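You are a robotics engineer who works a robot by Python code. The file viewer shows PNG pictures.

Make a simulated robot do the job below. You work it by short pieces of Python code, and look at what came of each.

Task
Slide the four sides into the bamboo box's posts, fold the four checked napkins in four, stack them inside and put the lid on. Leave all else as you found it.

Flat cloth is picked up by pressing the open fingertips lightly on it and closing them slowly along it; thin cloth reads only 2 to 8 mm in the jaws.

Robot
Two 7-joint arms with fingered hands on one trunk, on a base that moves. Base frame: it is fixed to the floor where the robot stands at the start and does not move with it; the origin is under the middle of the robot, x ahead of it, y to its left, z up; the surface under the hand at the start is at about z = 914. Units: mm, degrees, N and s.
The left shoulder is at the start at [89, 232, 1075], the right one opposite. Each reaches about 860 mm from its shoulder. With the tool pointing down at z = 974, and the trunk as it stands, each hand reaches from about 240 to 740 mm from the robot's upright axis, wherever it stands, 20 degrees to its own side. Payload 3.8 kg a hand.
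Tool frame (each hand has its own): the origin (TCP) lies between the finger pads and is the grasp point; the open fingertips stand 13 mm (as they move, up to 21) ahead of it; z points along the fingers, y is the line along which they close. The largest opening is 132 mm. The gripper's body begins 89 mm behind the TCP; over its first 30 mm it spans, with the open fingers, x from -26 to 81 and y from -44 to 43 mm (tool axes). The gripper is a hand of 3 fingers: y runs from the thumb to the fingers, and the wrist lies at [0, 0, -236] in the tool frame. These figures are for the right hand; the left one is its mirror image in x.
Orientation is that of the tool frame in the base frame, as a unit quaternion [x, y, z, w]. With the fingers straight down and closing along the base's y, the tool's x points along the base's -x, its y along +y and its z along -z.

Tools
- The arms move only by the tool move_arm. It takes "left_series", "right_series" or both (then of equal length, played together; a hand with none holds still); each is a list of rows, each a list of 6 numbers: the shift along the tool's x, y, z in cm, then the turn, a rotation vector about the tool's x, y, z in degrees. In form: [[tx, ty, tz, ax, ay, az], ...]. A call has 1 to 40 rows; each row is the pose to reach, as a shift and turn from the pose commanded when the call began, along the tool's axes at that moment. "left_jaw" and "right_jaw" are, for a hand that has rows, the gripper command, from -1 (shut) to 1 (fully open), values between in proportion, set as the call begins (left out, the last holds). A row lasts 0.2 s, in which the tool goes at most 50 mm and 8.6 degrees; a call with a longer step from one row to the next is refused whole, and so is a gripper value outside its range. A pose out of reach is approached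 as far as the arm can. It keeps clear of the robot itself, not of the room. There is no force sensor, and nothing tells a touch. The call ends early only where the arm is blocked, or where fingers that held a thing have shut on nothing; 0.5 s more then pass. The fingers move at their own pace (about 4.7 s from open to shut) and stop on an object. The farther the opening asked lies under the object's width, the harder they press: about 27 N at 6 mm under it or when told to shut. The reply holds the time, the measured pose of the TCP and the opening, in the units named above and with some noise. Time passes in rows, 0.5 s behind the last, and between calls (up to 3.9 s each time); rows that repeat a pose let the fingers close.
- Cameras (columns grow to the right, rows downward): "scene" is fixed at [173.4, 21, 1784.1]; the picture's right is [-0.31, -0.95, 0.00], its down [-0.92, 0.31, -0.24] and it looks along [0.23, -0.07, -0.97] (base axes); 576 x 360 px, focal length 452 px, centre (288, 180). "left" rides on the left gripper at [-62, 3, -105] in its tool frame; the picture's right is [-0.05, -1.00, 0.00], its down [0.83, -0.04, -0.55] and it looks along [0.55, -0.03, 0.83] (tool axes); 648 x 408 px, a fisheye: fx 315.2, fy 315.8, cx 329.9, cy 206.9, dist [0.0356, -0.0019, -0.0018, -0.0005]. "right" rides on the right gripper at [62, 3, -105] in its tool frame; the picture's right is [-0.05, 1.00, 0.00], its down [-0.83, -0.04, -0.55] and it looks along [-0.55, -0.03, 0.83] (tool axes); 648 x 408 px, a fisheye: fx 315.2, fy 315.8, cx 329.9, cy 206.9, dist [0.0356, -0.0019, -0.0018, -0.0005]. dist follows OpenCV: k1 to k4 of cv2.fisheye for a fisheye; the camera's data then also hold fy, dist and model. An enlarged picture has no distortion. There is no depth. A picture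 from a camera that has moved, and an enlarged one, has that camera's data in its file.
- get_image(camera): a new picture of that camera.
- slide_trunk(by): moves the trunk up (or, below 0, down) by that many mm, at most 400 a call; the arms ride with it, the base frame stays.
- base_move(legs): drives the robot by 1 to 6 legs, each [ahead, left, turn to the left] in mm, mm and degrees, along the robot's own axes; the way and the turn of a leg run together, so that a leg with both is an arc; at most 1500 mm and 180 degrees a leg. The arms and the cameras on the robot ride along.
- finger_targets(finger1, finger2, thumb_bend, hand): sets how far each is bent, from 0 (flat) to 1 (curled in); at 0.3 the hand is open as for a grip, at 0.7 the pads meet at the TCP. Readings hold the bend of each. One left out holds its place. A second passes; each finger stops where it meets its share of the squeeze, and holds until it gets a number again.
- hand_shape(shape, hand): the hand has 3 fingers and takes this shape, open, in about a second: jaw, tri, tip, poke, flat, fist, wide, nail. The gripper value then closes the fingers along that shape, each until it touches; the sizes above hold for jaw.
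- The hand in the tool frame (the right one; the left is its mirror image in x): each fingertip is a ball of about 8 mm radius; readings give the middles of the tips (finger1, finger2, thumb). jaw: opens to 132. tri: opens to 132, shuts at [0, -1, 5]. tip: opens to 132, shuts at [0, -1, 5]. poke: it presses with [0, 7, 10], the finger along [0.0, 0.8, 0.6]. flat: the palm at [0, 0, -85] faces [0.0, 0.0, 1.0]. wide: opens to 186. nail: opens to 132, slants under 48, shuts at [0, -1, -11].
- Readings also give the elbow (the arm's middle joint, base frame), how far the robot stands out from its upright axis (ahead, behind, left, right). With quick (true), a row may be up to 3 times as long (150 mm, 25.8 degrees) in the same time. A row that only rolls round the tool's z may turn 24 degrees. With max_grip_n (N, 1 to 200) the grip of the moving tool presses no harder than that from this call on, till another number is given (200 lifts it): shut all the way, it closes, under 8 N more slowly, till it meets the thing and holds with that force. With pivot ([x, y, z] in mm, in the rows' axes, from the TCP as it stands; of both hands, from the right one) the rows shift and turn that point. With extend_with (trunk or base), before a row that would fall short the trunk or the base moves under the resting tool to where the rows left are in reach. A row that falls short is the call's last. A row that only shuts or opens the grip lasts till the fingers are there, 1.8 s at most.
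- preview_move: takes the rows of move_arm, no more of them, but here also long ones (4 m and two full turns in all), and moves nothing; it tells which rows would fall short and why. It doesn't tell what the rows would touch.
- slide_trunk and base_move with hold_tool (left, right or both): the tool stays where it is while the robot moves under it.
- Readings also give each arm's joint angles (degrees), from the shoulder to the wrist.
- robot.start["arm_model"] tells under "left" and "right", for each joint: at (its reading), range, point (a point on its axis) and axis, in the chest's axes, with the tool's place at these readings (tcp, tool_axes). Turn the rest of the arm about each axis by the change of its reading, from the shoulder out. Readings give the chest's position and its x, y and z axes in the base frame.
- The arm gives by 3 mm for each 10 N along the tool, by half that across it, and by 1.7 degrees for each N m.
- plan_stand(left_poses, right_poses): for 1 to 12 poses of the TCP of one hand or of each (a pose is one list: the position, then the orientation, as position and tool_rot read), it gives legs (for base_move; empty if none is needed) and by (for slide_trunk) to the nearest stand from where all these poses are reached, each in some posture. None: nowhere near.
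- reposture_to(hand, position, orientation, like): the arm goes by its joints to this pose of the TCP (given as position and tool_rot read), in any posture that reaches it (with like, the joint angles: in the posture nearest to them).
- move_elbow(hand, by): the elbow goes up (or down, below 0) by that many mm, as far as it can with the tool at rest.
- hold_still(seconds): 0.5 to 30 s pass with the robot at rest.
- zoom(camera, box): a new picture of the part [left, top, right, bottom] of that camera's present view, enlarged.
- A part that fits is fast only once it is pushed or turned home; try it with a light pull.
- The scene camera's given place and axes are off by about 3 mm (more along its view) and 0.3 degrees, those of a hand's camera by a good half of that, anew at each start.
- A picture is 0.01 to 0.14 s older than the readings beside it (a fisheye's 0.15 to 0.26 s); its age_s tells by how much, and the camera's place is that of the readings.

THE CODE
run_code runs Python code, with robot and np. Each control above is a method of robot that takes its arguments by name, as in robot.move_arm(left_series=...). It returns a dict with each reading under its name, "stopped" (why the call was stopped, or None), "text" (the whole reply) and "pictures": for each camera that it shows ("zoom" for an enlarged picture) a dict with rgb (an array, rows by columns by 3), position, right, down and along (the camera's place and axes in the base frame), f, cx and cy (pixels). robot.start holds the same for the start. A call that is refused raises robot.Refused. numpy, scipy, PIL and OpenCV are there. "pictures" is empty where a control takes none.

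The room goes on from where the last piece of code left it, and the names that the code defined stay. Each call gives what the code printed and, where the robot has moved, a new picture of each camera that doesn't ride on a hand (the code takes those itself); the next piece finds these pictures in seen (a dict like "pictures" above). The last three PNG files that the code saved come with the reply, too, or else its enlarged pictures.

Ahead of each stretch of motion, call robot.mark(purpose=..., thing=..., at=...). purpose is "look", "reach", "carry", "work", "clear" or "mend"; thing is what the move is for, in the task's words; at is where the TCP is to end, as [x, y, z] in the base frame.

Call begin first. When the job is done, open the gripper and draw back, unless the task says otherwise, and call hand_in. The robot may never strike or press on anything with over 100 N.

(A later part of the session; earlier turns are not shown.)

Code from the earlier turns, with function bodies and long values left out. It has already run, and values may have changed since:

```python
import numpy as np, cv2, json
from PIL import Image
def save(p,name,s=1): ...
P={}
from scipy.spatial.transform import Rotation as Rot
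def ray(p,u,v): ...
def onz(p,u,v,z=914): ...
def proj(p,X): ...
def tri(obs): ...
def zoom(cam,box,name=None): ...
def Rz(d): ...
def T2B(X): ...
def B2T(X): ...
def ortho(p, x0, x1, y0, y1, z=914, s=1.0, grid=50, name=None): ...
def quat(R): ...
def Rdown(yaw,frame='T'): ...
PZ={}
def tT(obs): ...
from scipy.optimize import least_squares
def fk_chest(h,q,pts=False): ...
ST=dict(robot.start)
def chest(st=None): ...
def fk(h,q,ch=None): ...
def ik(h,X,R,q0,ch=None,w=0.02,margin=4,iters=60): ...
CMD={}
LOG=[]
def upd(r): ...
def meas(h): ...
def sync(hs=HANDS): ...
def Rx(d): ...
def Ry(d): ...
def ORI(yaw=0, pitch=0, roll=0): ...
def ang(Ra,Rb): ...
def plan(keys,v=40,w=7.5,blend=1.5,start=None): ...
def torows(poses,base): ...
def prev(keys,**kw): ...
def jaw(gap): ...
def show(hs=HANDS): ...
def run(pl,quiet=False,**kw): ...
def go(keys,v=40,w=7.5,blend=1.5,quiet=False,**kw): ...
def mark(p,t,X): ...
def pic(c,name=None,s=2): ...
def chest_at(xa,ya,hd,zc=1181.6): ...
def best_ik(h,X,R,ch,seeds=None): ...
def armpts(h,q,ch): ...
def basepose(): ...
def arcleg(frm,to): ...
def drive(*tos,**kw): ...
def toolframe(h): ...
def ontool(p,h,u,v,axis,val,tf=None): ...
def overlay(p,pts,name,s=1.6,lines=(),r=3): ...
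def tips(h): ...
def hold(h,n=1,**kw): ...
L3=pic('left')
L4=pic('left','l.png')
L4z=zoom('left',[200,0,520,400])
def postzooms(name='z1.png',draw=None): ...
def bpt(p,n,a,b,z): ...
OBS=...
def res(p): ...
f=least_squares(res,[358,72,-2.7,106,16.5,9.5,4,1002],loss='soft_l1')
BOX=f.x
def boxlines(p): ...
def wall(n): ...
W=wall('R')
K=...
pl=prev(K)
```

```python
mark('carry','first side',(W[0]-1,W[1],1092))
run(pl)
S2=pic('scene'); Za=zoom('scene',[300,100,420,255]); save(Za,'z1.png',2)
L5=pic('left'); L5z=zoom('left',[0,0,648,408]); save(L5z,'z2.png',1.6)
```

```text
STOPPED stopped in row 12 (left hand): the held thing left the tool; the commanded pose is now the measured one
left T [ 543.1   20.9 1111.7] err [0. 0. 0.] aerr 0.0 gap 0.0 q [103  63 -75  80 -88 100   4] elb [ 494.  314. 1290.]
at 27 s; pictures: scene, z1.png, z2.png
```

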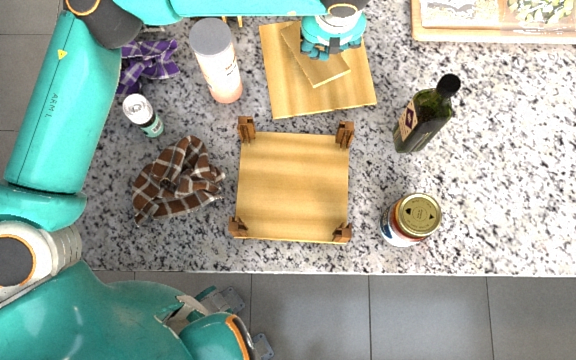

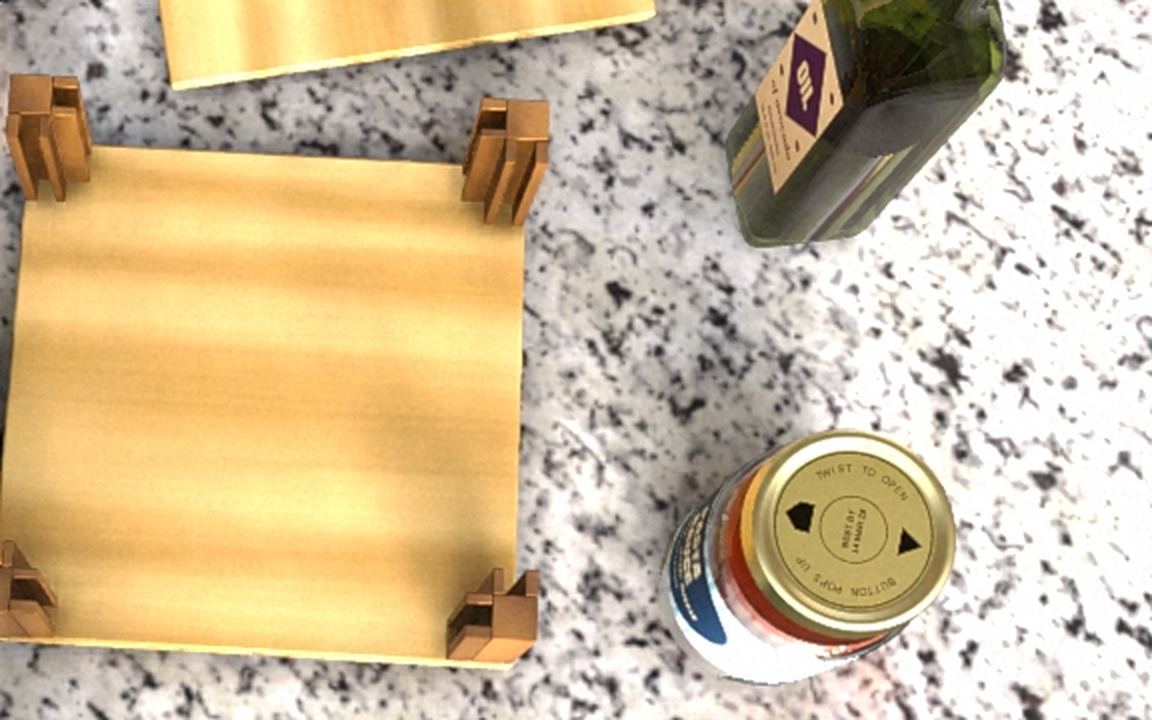

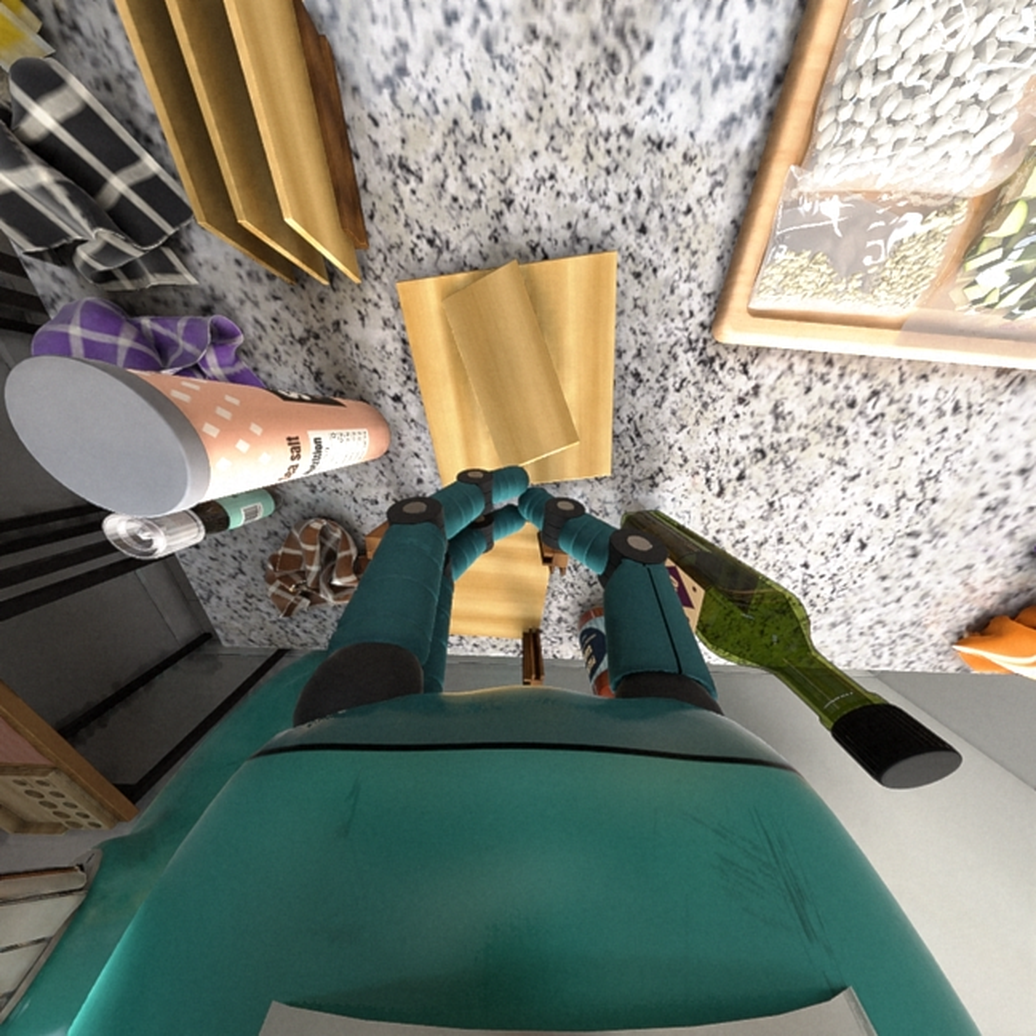

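```python
Image.fromarray(np.hstack([L3['rgb'][:,230:450],L4['rgb'][:,230:450]])).resize((1100,1020),Image.LANCZOS).save('z1.png')
ZSa=zoom('scene',[255,5,385,115]); save(ZSa,'z2.png',2)
ZLa=zoom('left',[190,0,470,200]); save(ZLa,'z3.png',1.6)
print(LOG[-1])
```

```text
t: 25.9
left_position: [520.7, -155.7, 1111.7]
left_tool_rot: [0.163, 0.981, -0.016, 0.102]
left_finger_gap: 0.0
left_shape: jaw
left_bend: [0.73, 0.73, 0.75]
left_fingertips: [[-11.4, 1.9, 3.2], [12.1, 2.4, 4.1], [0.6, -1.1, -0.2]]
left_joint angles: [102.7, 62.7, -74.7, 79.6, -87.9, 100.0, 3.6]
left_elbow: [569.1, 138.0, 1289.9]
right_position: [-258.6, -68.7, 1252.6]
right_tool_rot: [0.714, 0.678, -0.127, 0.118]
right_finger_gap: 132.0
right_shape: jaw
right_bend: [0.3, 0.3, 0.3]
right_fingertips: [[11.8, 73.8, 5.1], [-12.3, 73.6, 4.3], [-0.9, -74.6, 4.0]]
right_joint angles: [109.1, 123.2, -54.0, 121.6, 116.9, -109.8, -41.4]
right_elbow: [-436.0, 171.9, 1299.1]
left joints allow a turn about the tool's z of: [170.0, -170.0]
trunk travel left (down, up): [-480.0, 2.0]
robot x, y, heading: [90.9, 291.7, -73.9]
stands out: [590.0, 280.0, 490.0, 620.0]
chest position: [86.6, 307.1, 1182.3]
chest axes: [[0.2721, -0.9535, -0.1296], [0.9616, 0.2744, -0.0003], [0.0358, -0.1246, 0.9916]]
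stopped in row 12 (left hand): the held thing left the tool; the commanded pose is now the measured one
at 27 s; pictures: z1.png, z2.png, z3.png
```

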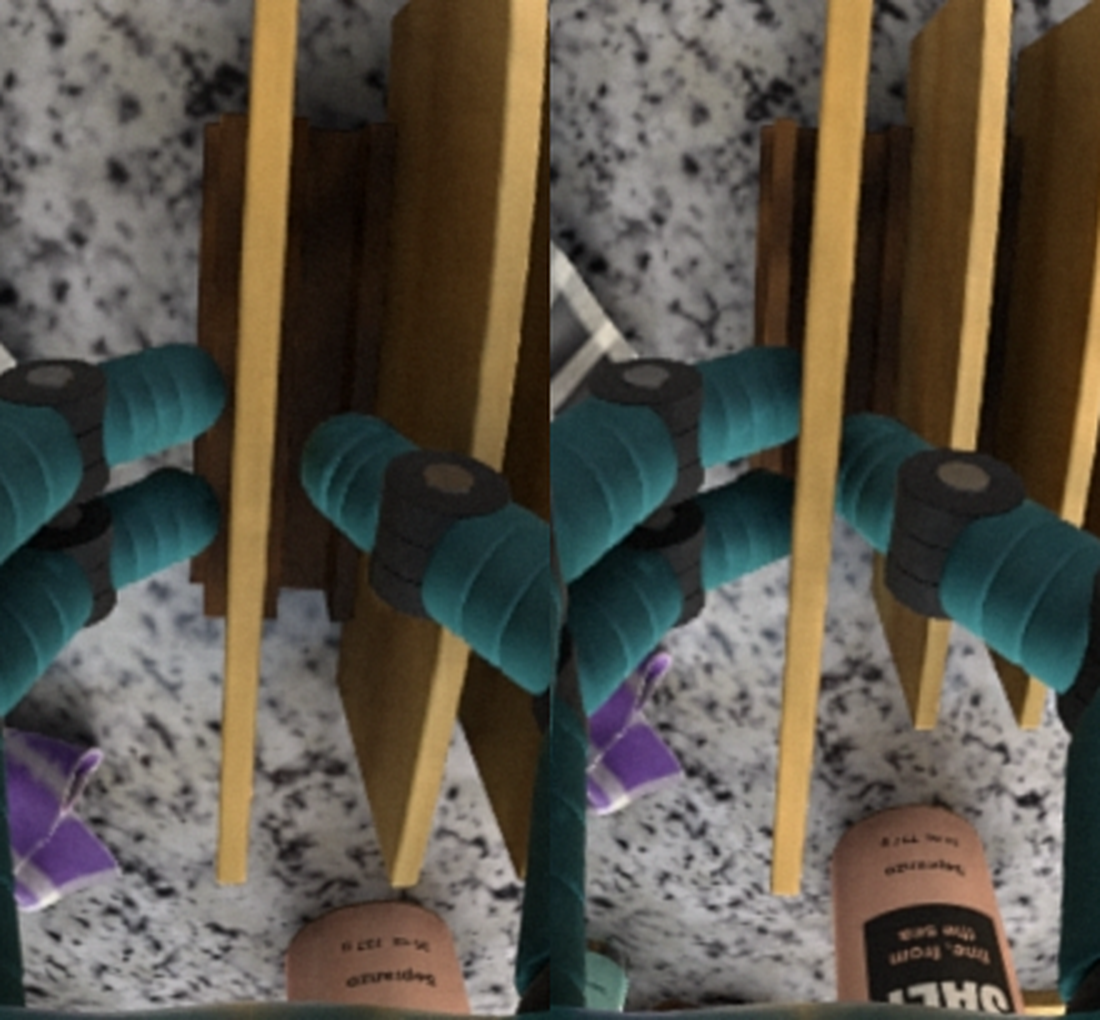

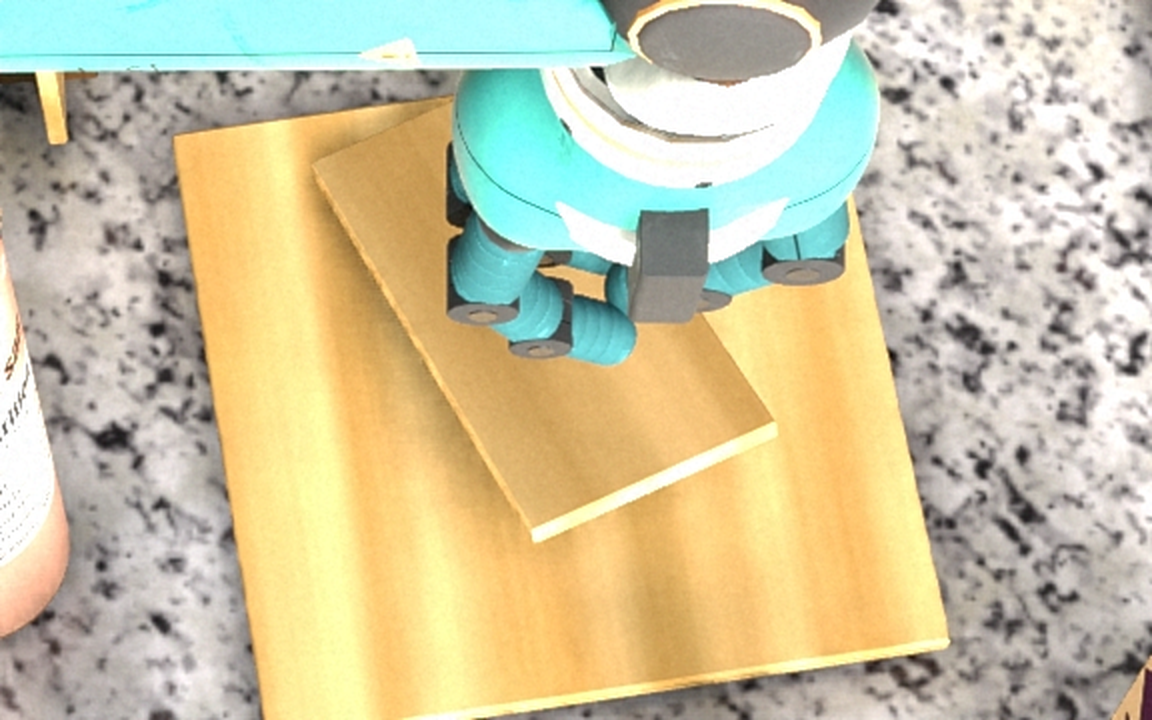

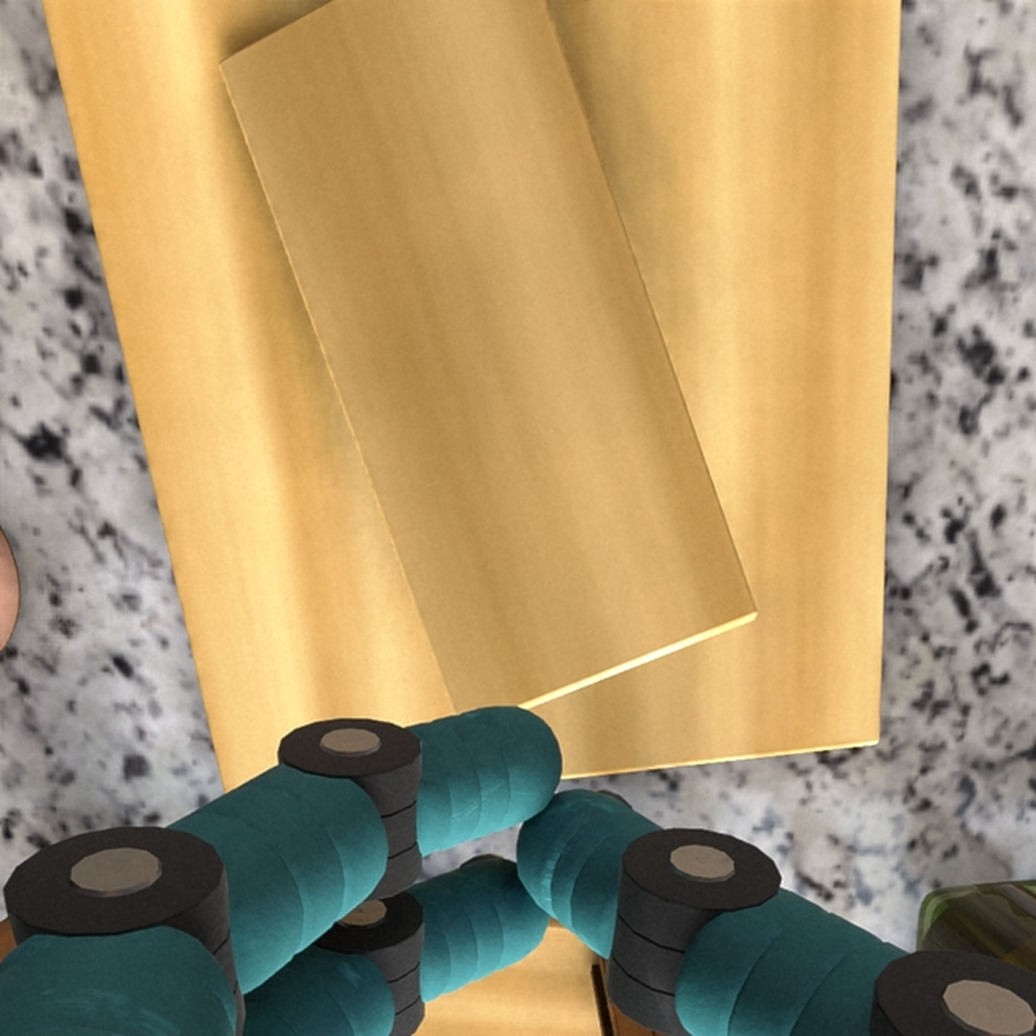

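```python
def camtool(h):
    s=-1 if h=='left' else 1
    return None
# camera pose in the tool frame, from the present readings
L5=pic('left'); R5=pic('right')
CT={}
for h,p in (('left',L5),('right',R5)):
    X,R=toolframe(h); CT[h]=dict(position=R.T@(p['position']-X),right=R.T@p['right'],down=R.T@p['down'],along=R.T@p['along']); print(h,{k:np.round(v,3).tolist() for k,v in CT[h].items()})
def intool(p,h,off=(0,0,0)):
    q=dict(p); q.update(CT[h]); q['position']=CT[h]['position']+np.array(off); return q
def ballsil(q,C,r=8,n=60):
    C=np.array(C,float); d=C-q['position']; D=np.linalg.norm(d); d/=D
    a=np.cross(d,[0,1,0.3]); a/=np.linalg.norm(a); b=np.cross(d,a); t=np.linspace(0,2*np.pi,n)[:,None]
    return proj(q,C-d*r*r/D+r*np.sqrt(1-r*r/D/D)*(np.cos(t)*a+np.sin(t)*b))
def tiptiles(p,h,tp,off=(0,0,0),half=30,size=360):
    q=intool(p,h,off); out=[]
    for C in tp:
        c=proj(q,C); s=size/(2*half); M=np.array([[s,0,-(c[0]-half)*s+ (s-1)/2],[0,s,-(c[1]-half)*s+(s-1)/2]])
        im=cv2.warpAffine(p['rgb'],M,(size,size),flags=cv2.INTER_CUBIC)
        im=np.clip((im/255.)**0.7*255,0,255).astype(np.uint8)
        uv=(ballsil(q,C)-(c-half))*s
        cv2.polylines(im,[np.round(uv*16).astype(np.int32)],False,(255,0,0),1,cv2.LINE_AA,4); out.append(im)
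    return np.hstack(out)
TLo=robot.start['left_fingertips']; TRo=robot.start['right_fingertips']
T3=[[-11.4,13.9,5.1],[11.5,13.7,5.1],[0.6,-14.9,3.9]]
Image.fromarray(np.vstack([tiptiles(P['left'],'left',TLo),tiptiles(L3,'left',T3),tiptiles(R5,'right',TRo)])).save('z1.png')
```

```text
left {'position': [-61.186, 2.868, -104.556], 'right': [-0.052, -0.999, 0.0], 'down': [0.831, -0.043, -0.555], 'along': [0.554, -0.028, 0.832]}
right {'position': [62.113, 2.588, -104.826], 'right': [-0.052, 0.999, -0.003], 'down': [-0.83, -0.044, -0.556], 'along': [-0.555, -0.027, 0.831]}
at 27 s; pictures: z1.png
```

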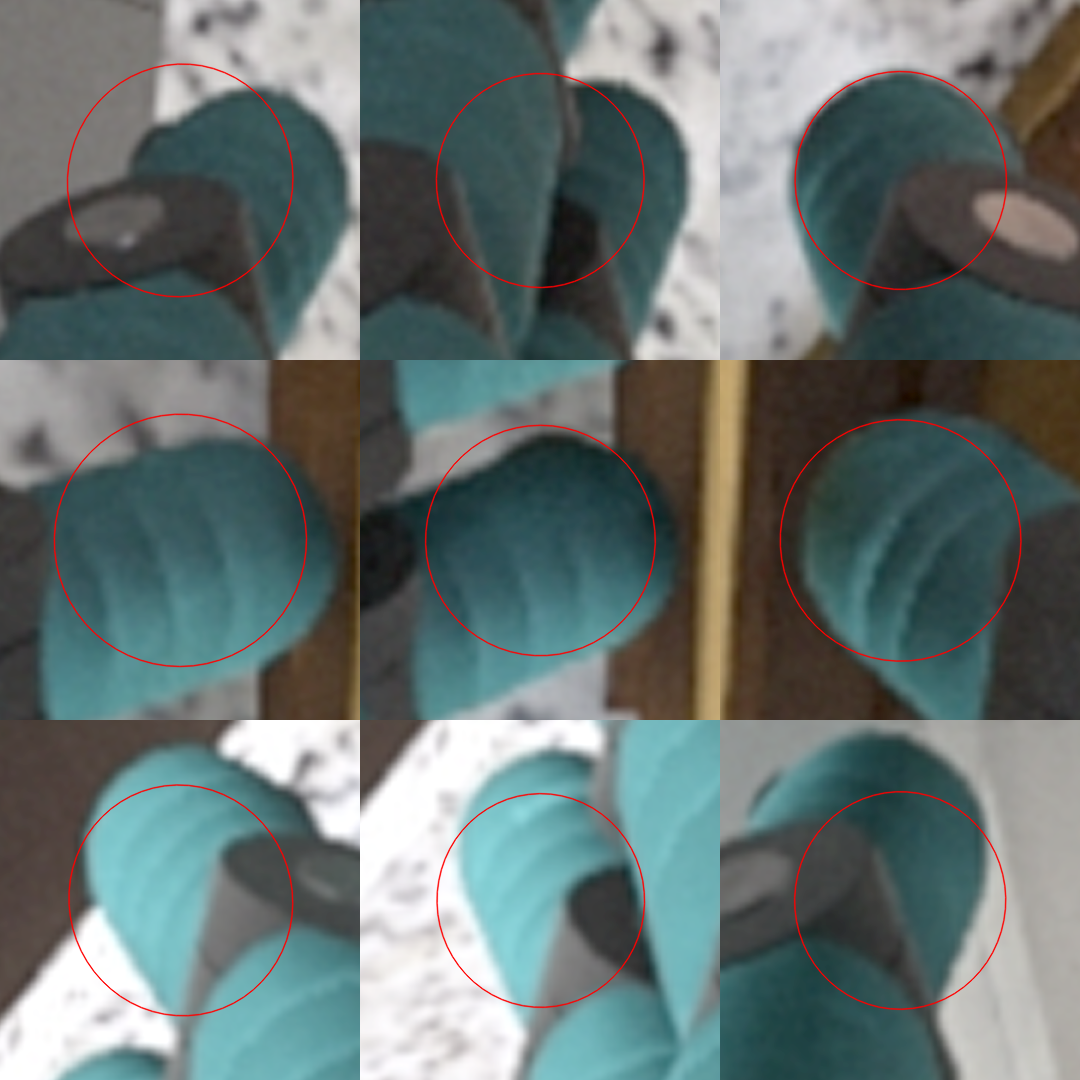

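```python
def fitoff(h,data):
    def r(off):
        o=[]
        for p,C,kind,dpx in data:
            s0=ballsil(intool(p,h),C); s1=ballsil(intool(p,h,off),C)
            f={'R':lambda s:s[:,0].max(),'L':lambda s:s[:,0].min(),'T':lambda s:s[:,1].min()}[kind]
            o.append(f(s1)-f(s0)-dpx/6.)
        return o
    f=least_squares(r,[0,0,0]); print(h,f.x,np.round(f.fun,1)); return f.x
OFF={}
OFF['left']=fitoff('left',[(L3,TLo[0],'R',54),(L3,TLo[1],'R',46),(L3,TLo[2],'L',-4),(L3,TLo[0],'T',26),(L3,TLo[1],'T',9),(L3,TLo[2],'T',1),(L3,T3[0],'R',28),(L3,T3[1],'R',24),(L3,T3[2],'L',23),(L3,T3[0],'T',26),(L3,T3[1],'T',10),(L3,T3[2],'T',-10)])
OFF['right']=fitoff('right',[(R5,TRo[0],'L',15),(R5,TRo[1],'L',24),(R5,TRo[2],'R',-19),(R5,TRo[0],'T',-40),(R5,TRo[1],'T',-42),(R5,TRo[2],'T',-58)])
def corr(p,h):
    # shift a hand camera's told place by the fitted offset (camera axes are fixed in the tool)
    A=np.array([CT[h][k] for k in('right','down','along')]); B=np.array([p[k] for k in('right','down','along')])
    q=dict(p); q['position']=p['position']+(A@OFF[h])@B; return q
for nm,zz in (('raw',ZLa),('corr',corr(ZLa,'left'))):
    print(nm,'FL',tT([(ZSa,312/2,165/2),(zz,220/1.6,63/1.6)]),'NR',tT([(ZSa,775/2,421/2),(zz,756/1.6,610/1.6)]),'lid',tT([(ZSa,948/2,640/2),(zz,879/1.6,740/1.6)]))
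# rigid fit of the panel in each camera
def fitpanel(obs,x0,L=177.8,Wd=79):
    def r(p):
        R=Rot.from_euler('ZYX',p[3:],degrees=True).as_matrix()
        return np.concatenate([(proj(c,T2B(p[:3]+R@np.array([a*L/2,b*Wd/2,0])))-(u,v))/c['f']*300 for c,a,b,u,v in obs])
    f=least_squares(r,x0); return f.x,np.abs(f.fun).max()
cl=corr(ZLa,'left'); cw=corr(L5z,'left')
oS=[(ZSa,1,1,156,82.5),(ZSa,-1,1,266.5,264),(ZSa,-1,-1,387.5,210.5)]
oL=[(cl,1,1,220/1.6,63/1.6),(cl,-1,-1,756/1.6,610/1.6),(cw,1,-1,515/1.6,260/1.6),(cw,1,1,443/1.6,297/1.6),(cw,-1,-1,579/1.6,442/1.6)]
print(fitpanel(oS+oL,[640,30,955,25,15,0]))
print(fitpanel(oL,[640,30,955,25,15,0]))
```

```text
left [-2.7  1.9 -4. ] [-0.3  0.2 -0.8 -2.  -0.6  1.1  0.3  0.5 -0.3 -1.3 -0.7  3.4]
right [-4.1 -0.3  0.8] [ 0.7 -0.9  0.5 -2.  -0.2  2.2]
raw FL (array([681.5,  97.3, 946. ]), array([1.2, 1.2])) NR (array([568. , -37.1, 996.4]), array([2.1, 2.1])) lid (array([527.5, -98. , 932.4]), array([2.3, 2.3]))
corr FL (array([683.5,  98.8, 945.5]), array([0.8, 0.8])) NR (array([569.4, -37.3, 993.6]), array([2.3, 2.3])) lid (array([528.2, -98.4, 930.9]), array([2.2, 2.2]))
(array([629.6,  33.6, 959.8,  23.6,  18.8,  -1.4]), np.float64(2.5423475342760185))
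(array([628.8,  30.1, 945. ,  25.4,  10.6,   1.1]), np.float64(2.456360557717748))
at 27 s; pictures: none, as the robot has not moved
```

```python
def pic(c,name=None,s=2):
    p=robot.get_image(camera=c)['pictures'][c]
    if c!='scene': p=corr(p,c)
    if name: save(p,name,s)
    return p
def zoom(cam,box,name=None,s=1):
    p=robot.zoom(camera=cam,box=[float(b) for b in box])['pictures']['zoom']
    if cam!='scene': p=corr(p,cam)
    if name: save(p,name,s)
    return p
def r_(p):
    R=Rot.from_euler('ZYX',p[3:6],degrees=True).as_matrix()
    o=[(proj(c,T2B(p[:3]+R@np.array([a*88.9,b*p[6]/2,0])))-(u,v))/c['f']*900 for c,a,b,u,v in oS]
    o.append([(p[:3]+R@np.array([88.9,b*39.5,0]))[2]-927 for b in (1,-1)])
    return np.concatenate(o)
f=least_squares(r_,[630,30,955,24,18,0,79]); print(f.x,f.fun)
PP=f.x; RP=Rot.from_euler('ZYX',PP[3:6],degrees=True).as_matrix()
G=PP[:3]+RP@np.array([-52,0,-2.6]); print('grip point',G)
Rg=ORI(PP[3],-14)
K=[dict(left=((570,10,1075),ORI(15,-2)),v=20,w=5),dict(left=(G-Rg[:,2]*45,Rg),v=20,w=5)]
pl=prev(K)
```

```text
[634.3  29.  955.7  24.   18.9  -1.   78.9] [-0.5  0.1  0.1 -0.9  0.3  0.8 -0.7  0.7]
grip point [588.6   8.6 970.1]
9 rows: every row is in reach
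at 27 s; pictures: scene
```

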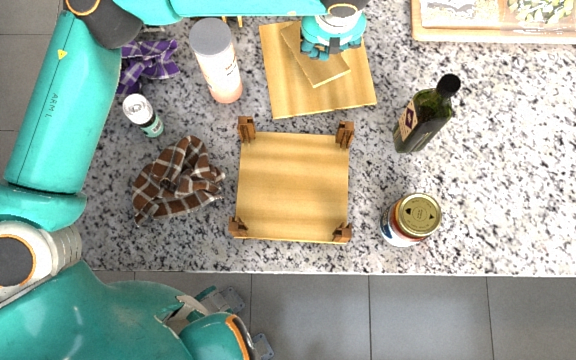

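```python
mark('mend','first side',G)
run(pl,left_jaw=jaw(104))
```

```text
left T [ 598.2   12.9 1013.9] err [-0.3 -0.2  0.2] aerr 0.2 gap 103.6 q [ 89  57 -70  48 -74  94   0] elb [ 499.  294. 1221.]
at 29 s; pictures: scene
```

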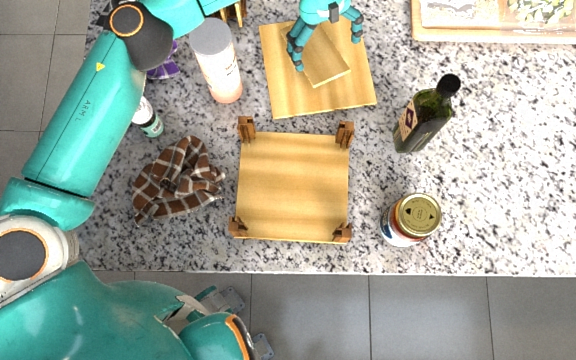

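```python
def panellines(C,R,L=177.8,Wd=79,t=5.3):
    return [[C+R@np.array([a*L/2,b*Wd/2,c]) for a,b in[(1,1),(1,-1),(-1,-1),(-1,1),(1,1)]] for c in (0,-t)]
L6=pic('left'); z=zoom('left',[0,0,648,408]); z2=zoom('left',[130,0,530,400])
overlay(z,[],'z1.png',lines=panellines(PP[:3],RP)); overlay(z2,[],'z2.png',lines=panellines(PP[:3],RP));
```

```text
at 29 s; pictures: z1.png, z2.png
```

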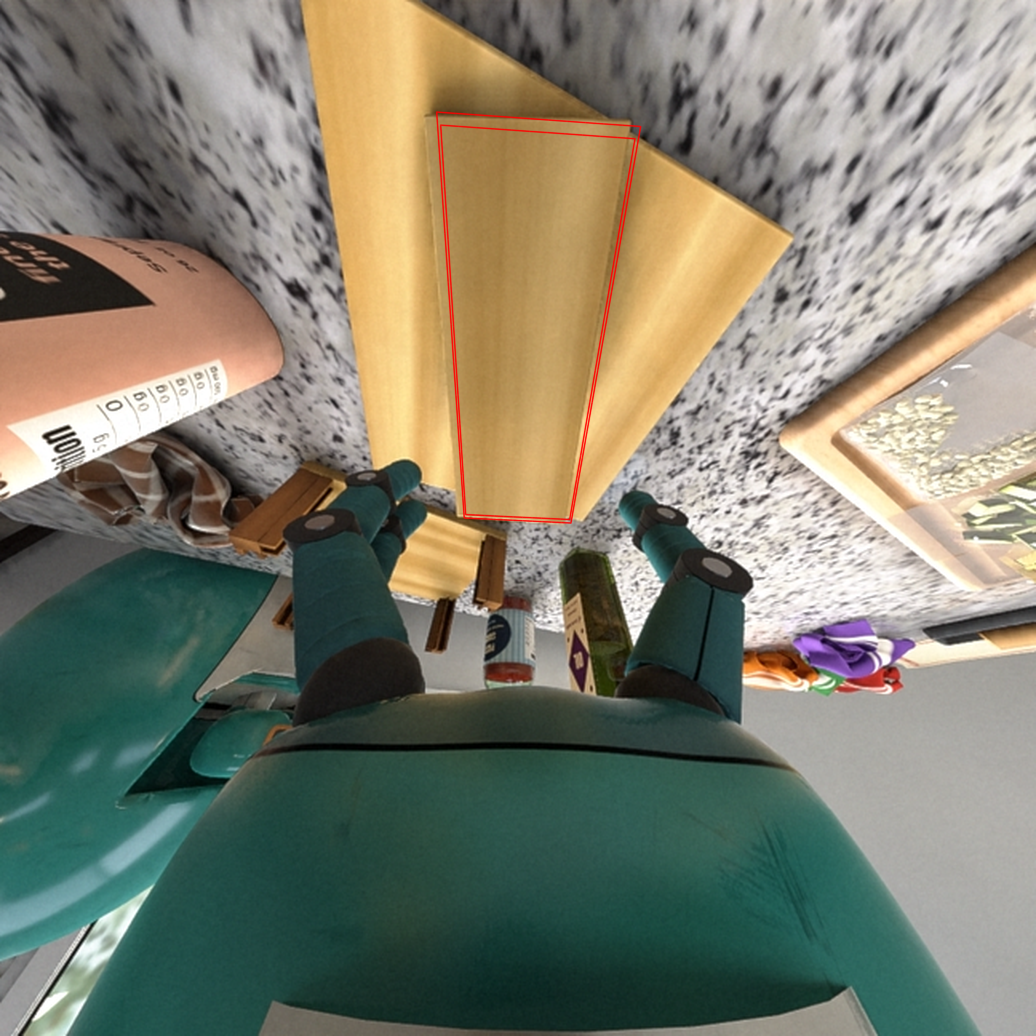

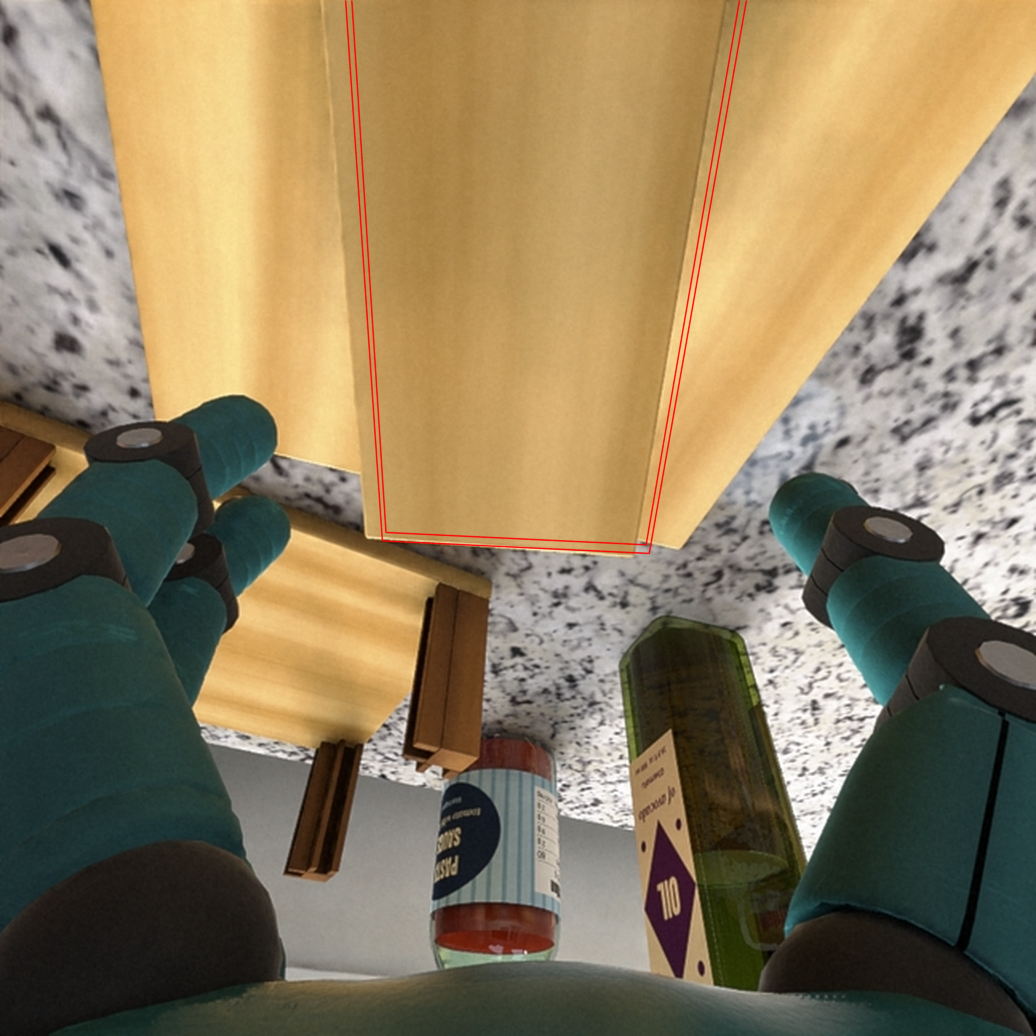

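```python
p,e=fitpanel([(z,1,1,427/1.6,116/1.6),(z,1,-1,631/1.6,121/1.6),(z2,-1,1,365/1.6,538/1.6),(z2,-1,-1,637/1.6,552/1.6)],PP[:6]); print(p,e)
RP=Rot.from_euler('ZYX',p[3:6],degrees=True).as_matrix(); PC=p[:3].copy()
G=PC+RP@np.array([-52,0,-2.6]); print(G)
Rg=ORI(p[3],-17)
TG=G-Rg[:,2]*2.0
pl=prev([dict(left=(TG,Rg),v=15)])
```

```text
[632.9  33.1 955.4  24.   19.4  -3.6] 1.5505876366467597
[587.4  12.7 970.3]
5 rows: every row is in reach
at 29 s; pictures: scene
```

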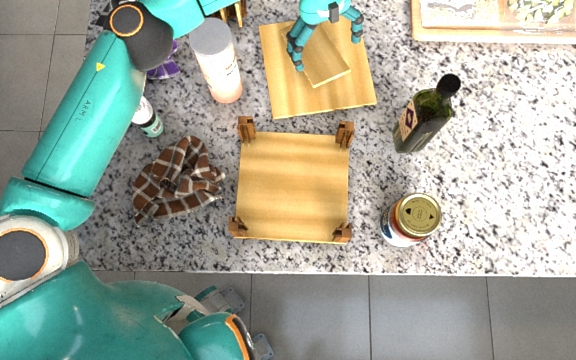

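```python
print(ST['left_fingertips'],ST['left_bend'])
TG=G-Rg[:,2]*8.5
go([dict(left=(TG,Rg),v=15)],left_jaw=jaw(92))
print(ST['left_fingertips'],ST['left_bend'])
```

```text
[[-12.1, 58.7, 4.4], [11.3, 59.5, 4.7], [0.3, -62.0, 3.6]] [0.39, 0.38, 0.38]
left T [589.2  13.8 978.4] err [-0.4  0.1  0. ] aerr 0.2 gap 87.6 q [ 85  57 -69  50 -72  90   0] elb [ 503.  302. 1201.]
[[-12.2, 52.9, 5.3], [12.1, 53.3, 4.6], [-0.1, -53.9, 3.4]] [0.43, 0.43, 0.44]
at 30 s; pictures: scene
```

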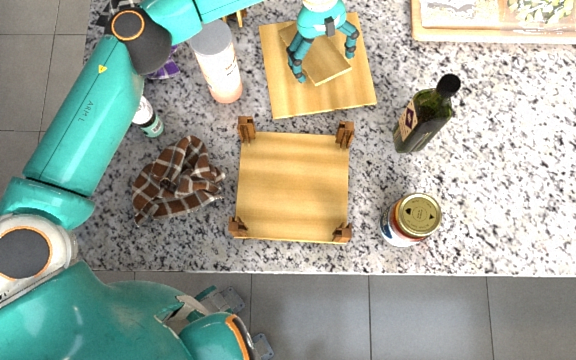

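```python
z=zoom('left',[0,0,648,408]); z2=zoom('left',[130,0,530,400])
overlay(z,[],'z1.png',lines=panellines(PC,RP)); overlay(z2,tips('left'),'z2.png',lines=panellines(PC,RP));
zs=zoom('scene',[255,5,385,115]); overlay(zs,tips('left'),'z3.png',2,lines=panellines(PP[:3],Rot.from_euler('ZYX',PP[3:6],degrees=True).as_matrix()));
```

```text
at 30 s; pictures: z1.png, z2.png, z3.png
```

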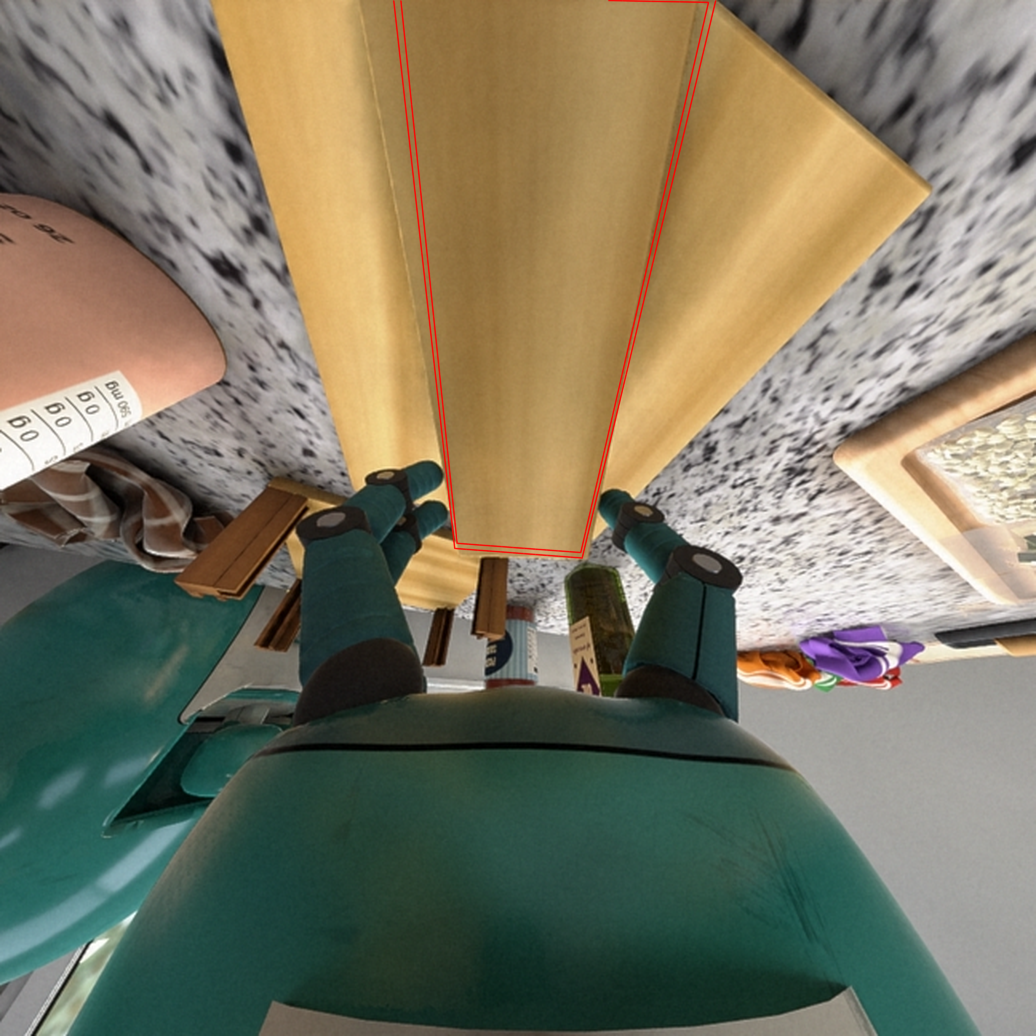

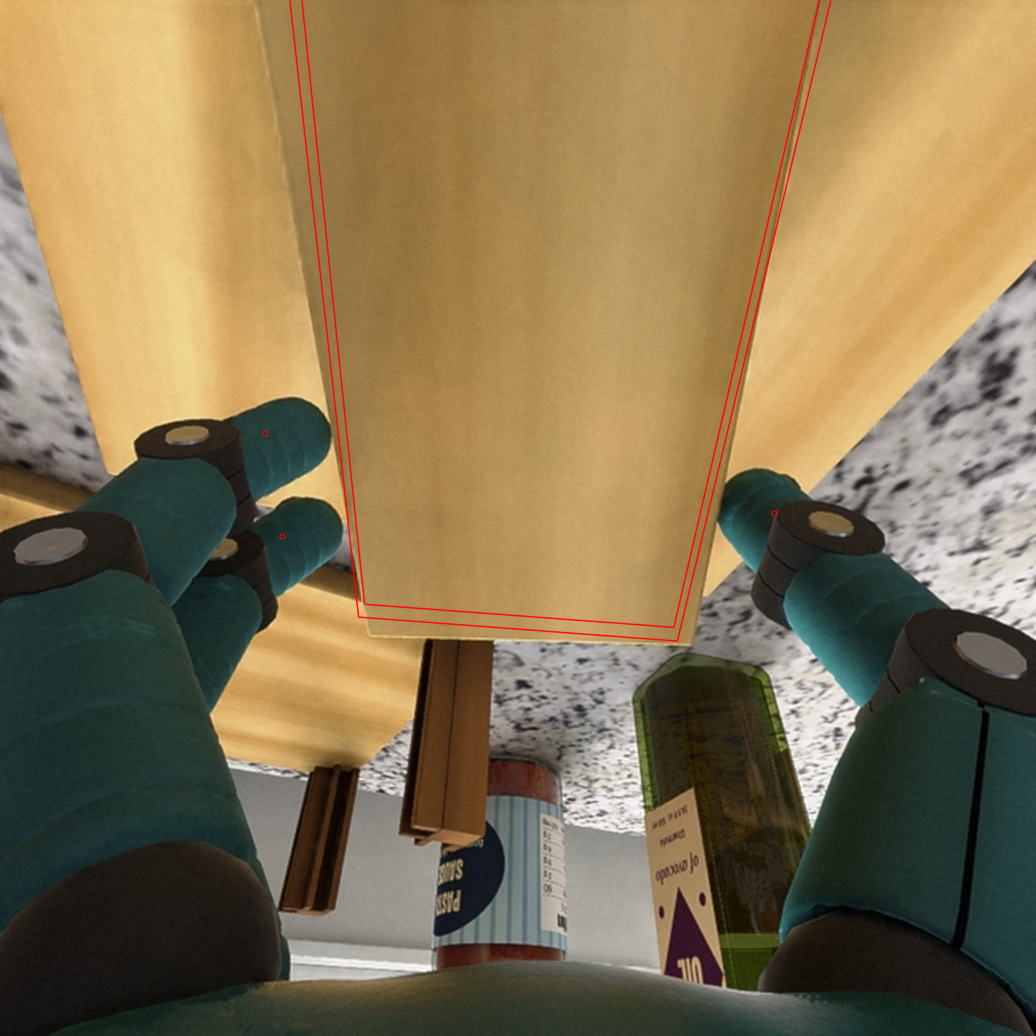

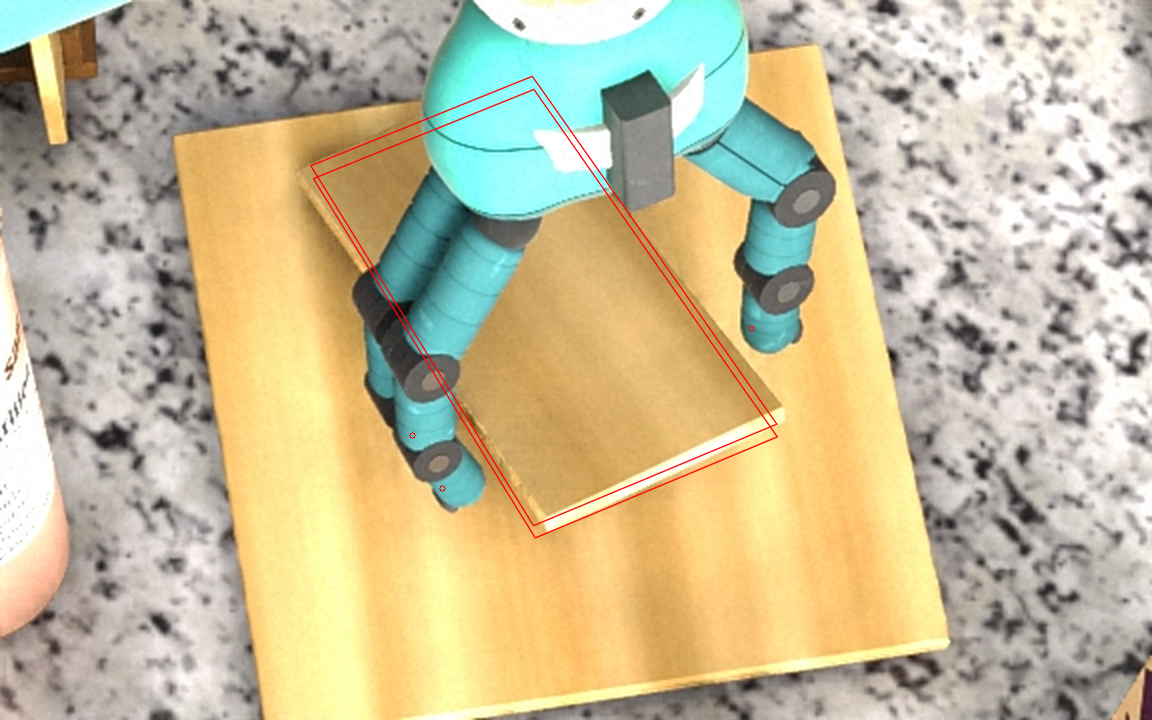

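```python
Rg=ORI(26.5,-17)
go([dict(left=(TG+Rg[:,2]*5+np.array([0,-1,0]),Rg),v=10)],blend=1)
hold('left',1,left_jaw=-1,max_grip_n=14)
print(ST['left_fingertips'])
X=CMD['left'][0]
go([dict(left=(X+[0,0,40],None),v=12)])
print(ST['left_fingertips'])
z2=zoom('left',[130,0,530,400],'z2.png',1.6); zs=zoom('scene',[255,5,385,115],'z3.png',2)
```

```text
left T [588.8  12.1 973.7] err [0.4 0.1 0.1] aerr 0.2 gap 91.6 q [ 84  57 -69  51 -72  89   3] elb [ 504.  304. 1199.]
left T [588.8  12.1 973.9] err [0.4 0.1 0.3] aerr 0.2 gap 59.6 q [ 84  57 -69  51 -72  89   3] elb [ 505.  304. 1199.]
[[-11.9, 35.8, 5.0], [12.1, 36.0, 5.3], [0.4, -41.5, 4.0]]
STOPPED stopped in row 5 (left hand): the held thing left the tool; the commanded pose is now the measured one
left T [ 588.2   12.  1011.9] err [0. 0. 0.] aerr 0.0 gap 30.8 q [ 88  58 -68  50 -72  93   4] elb [ 503.  303. 1217.]
[[-12.0, 19.5, 3.3], [11.7, 16.8, 3.3], [-0.1, -19.8, 0.7]]
at 35 s; pictures: scene, z2.png, z3.png
```

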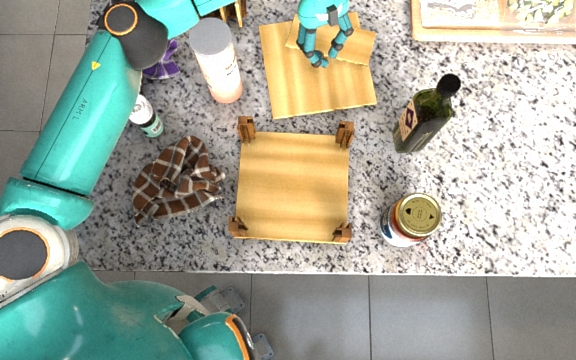

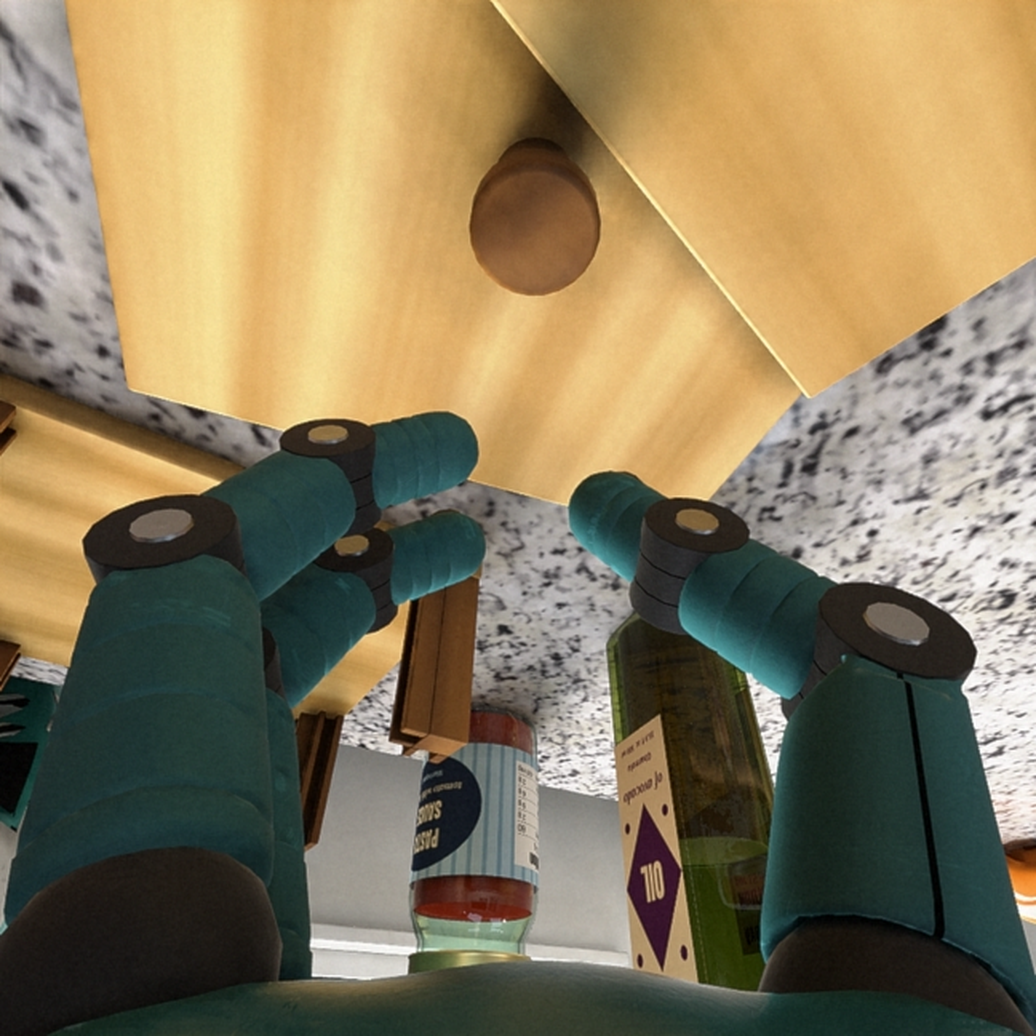

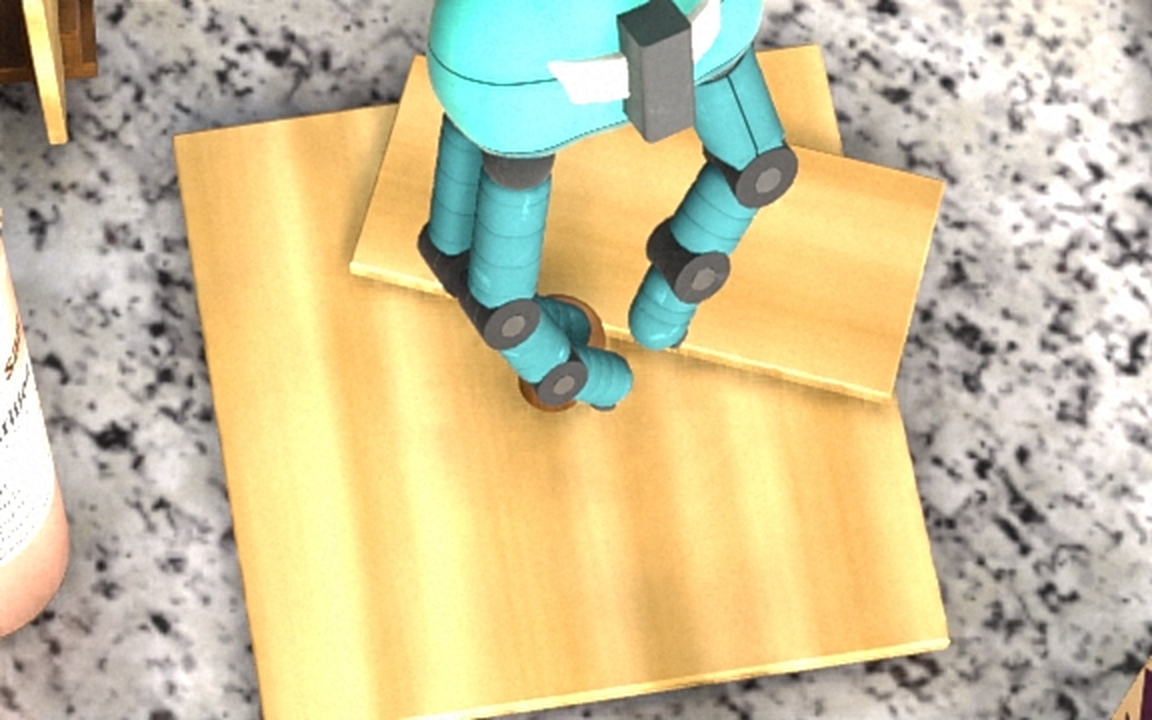

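```python
c=[B2T(onz(zs,u/2,v/2,927.3)) for u,v in [(350,262),(891,392),(945,182),(413,56)]]
print(c,np.linalg.norm(c[0]-c[1]),np.linalg.norm(c[1]-c[2]))
PC=np.mean(c,0); d=(c[0]-c[1]+c[3]-c[2]); PY=np.degrees(np.arctan2(d[1],d[0])); print(PC,PY)
LID=[B2T(onz(zs,u/2,v/2,922)) for u,v in [(173,137),(818,45),(948,640)]]; print(LID,np.linalg.norm(LID[0]-LID[1]),np.linalg.norm(LID[2]-LID[1]))
zw=zoom('left',[0,0,648,408]); overlay(zw,[],'z1.png',lines=panellines(PC,Rz(PY))+[LID+[LID[0]+LID[2]-LID[1],LID[0]]]);
```

```text
[array([659.5,  86. , 927.3]), array([615.2, -86.4, 927.3]), array([ 690. , -106.3,  927.3]), array([734.6,  66.2, 927.3])] 177.97126323327794 77.44216561169577
[674.8 -10.1 927.3] 75.56610861784675
[array([707.4, 144.5, 922. ]), array([743.5, -67.4, 922. ]), array([ 533. , -102.4,  922. ])] 214.91049503080365 213.41026745933468
at 35 s; pictures: z1.png
```

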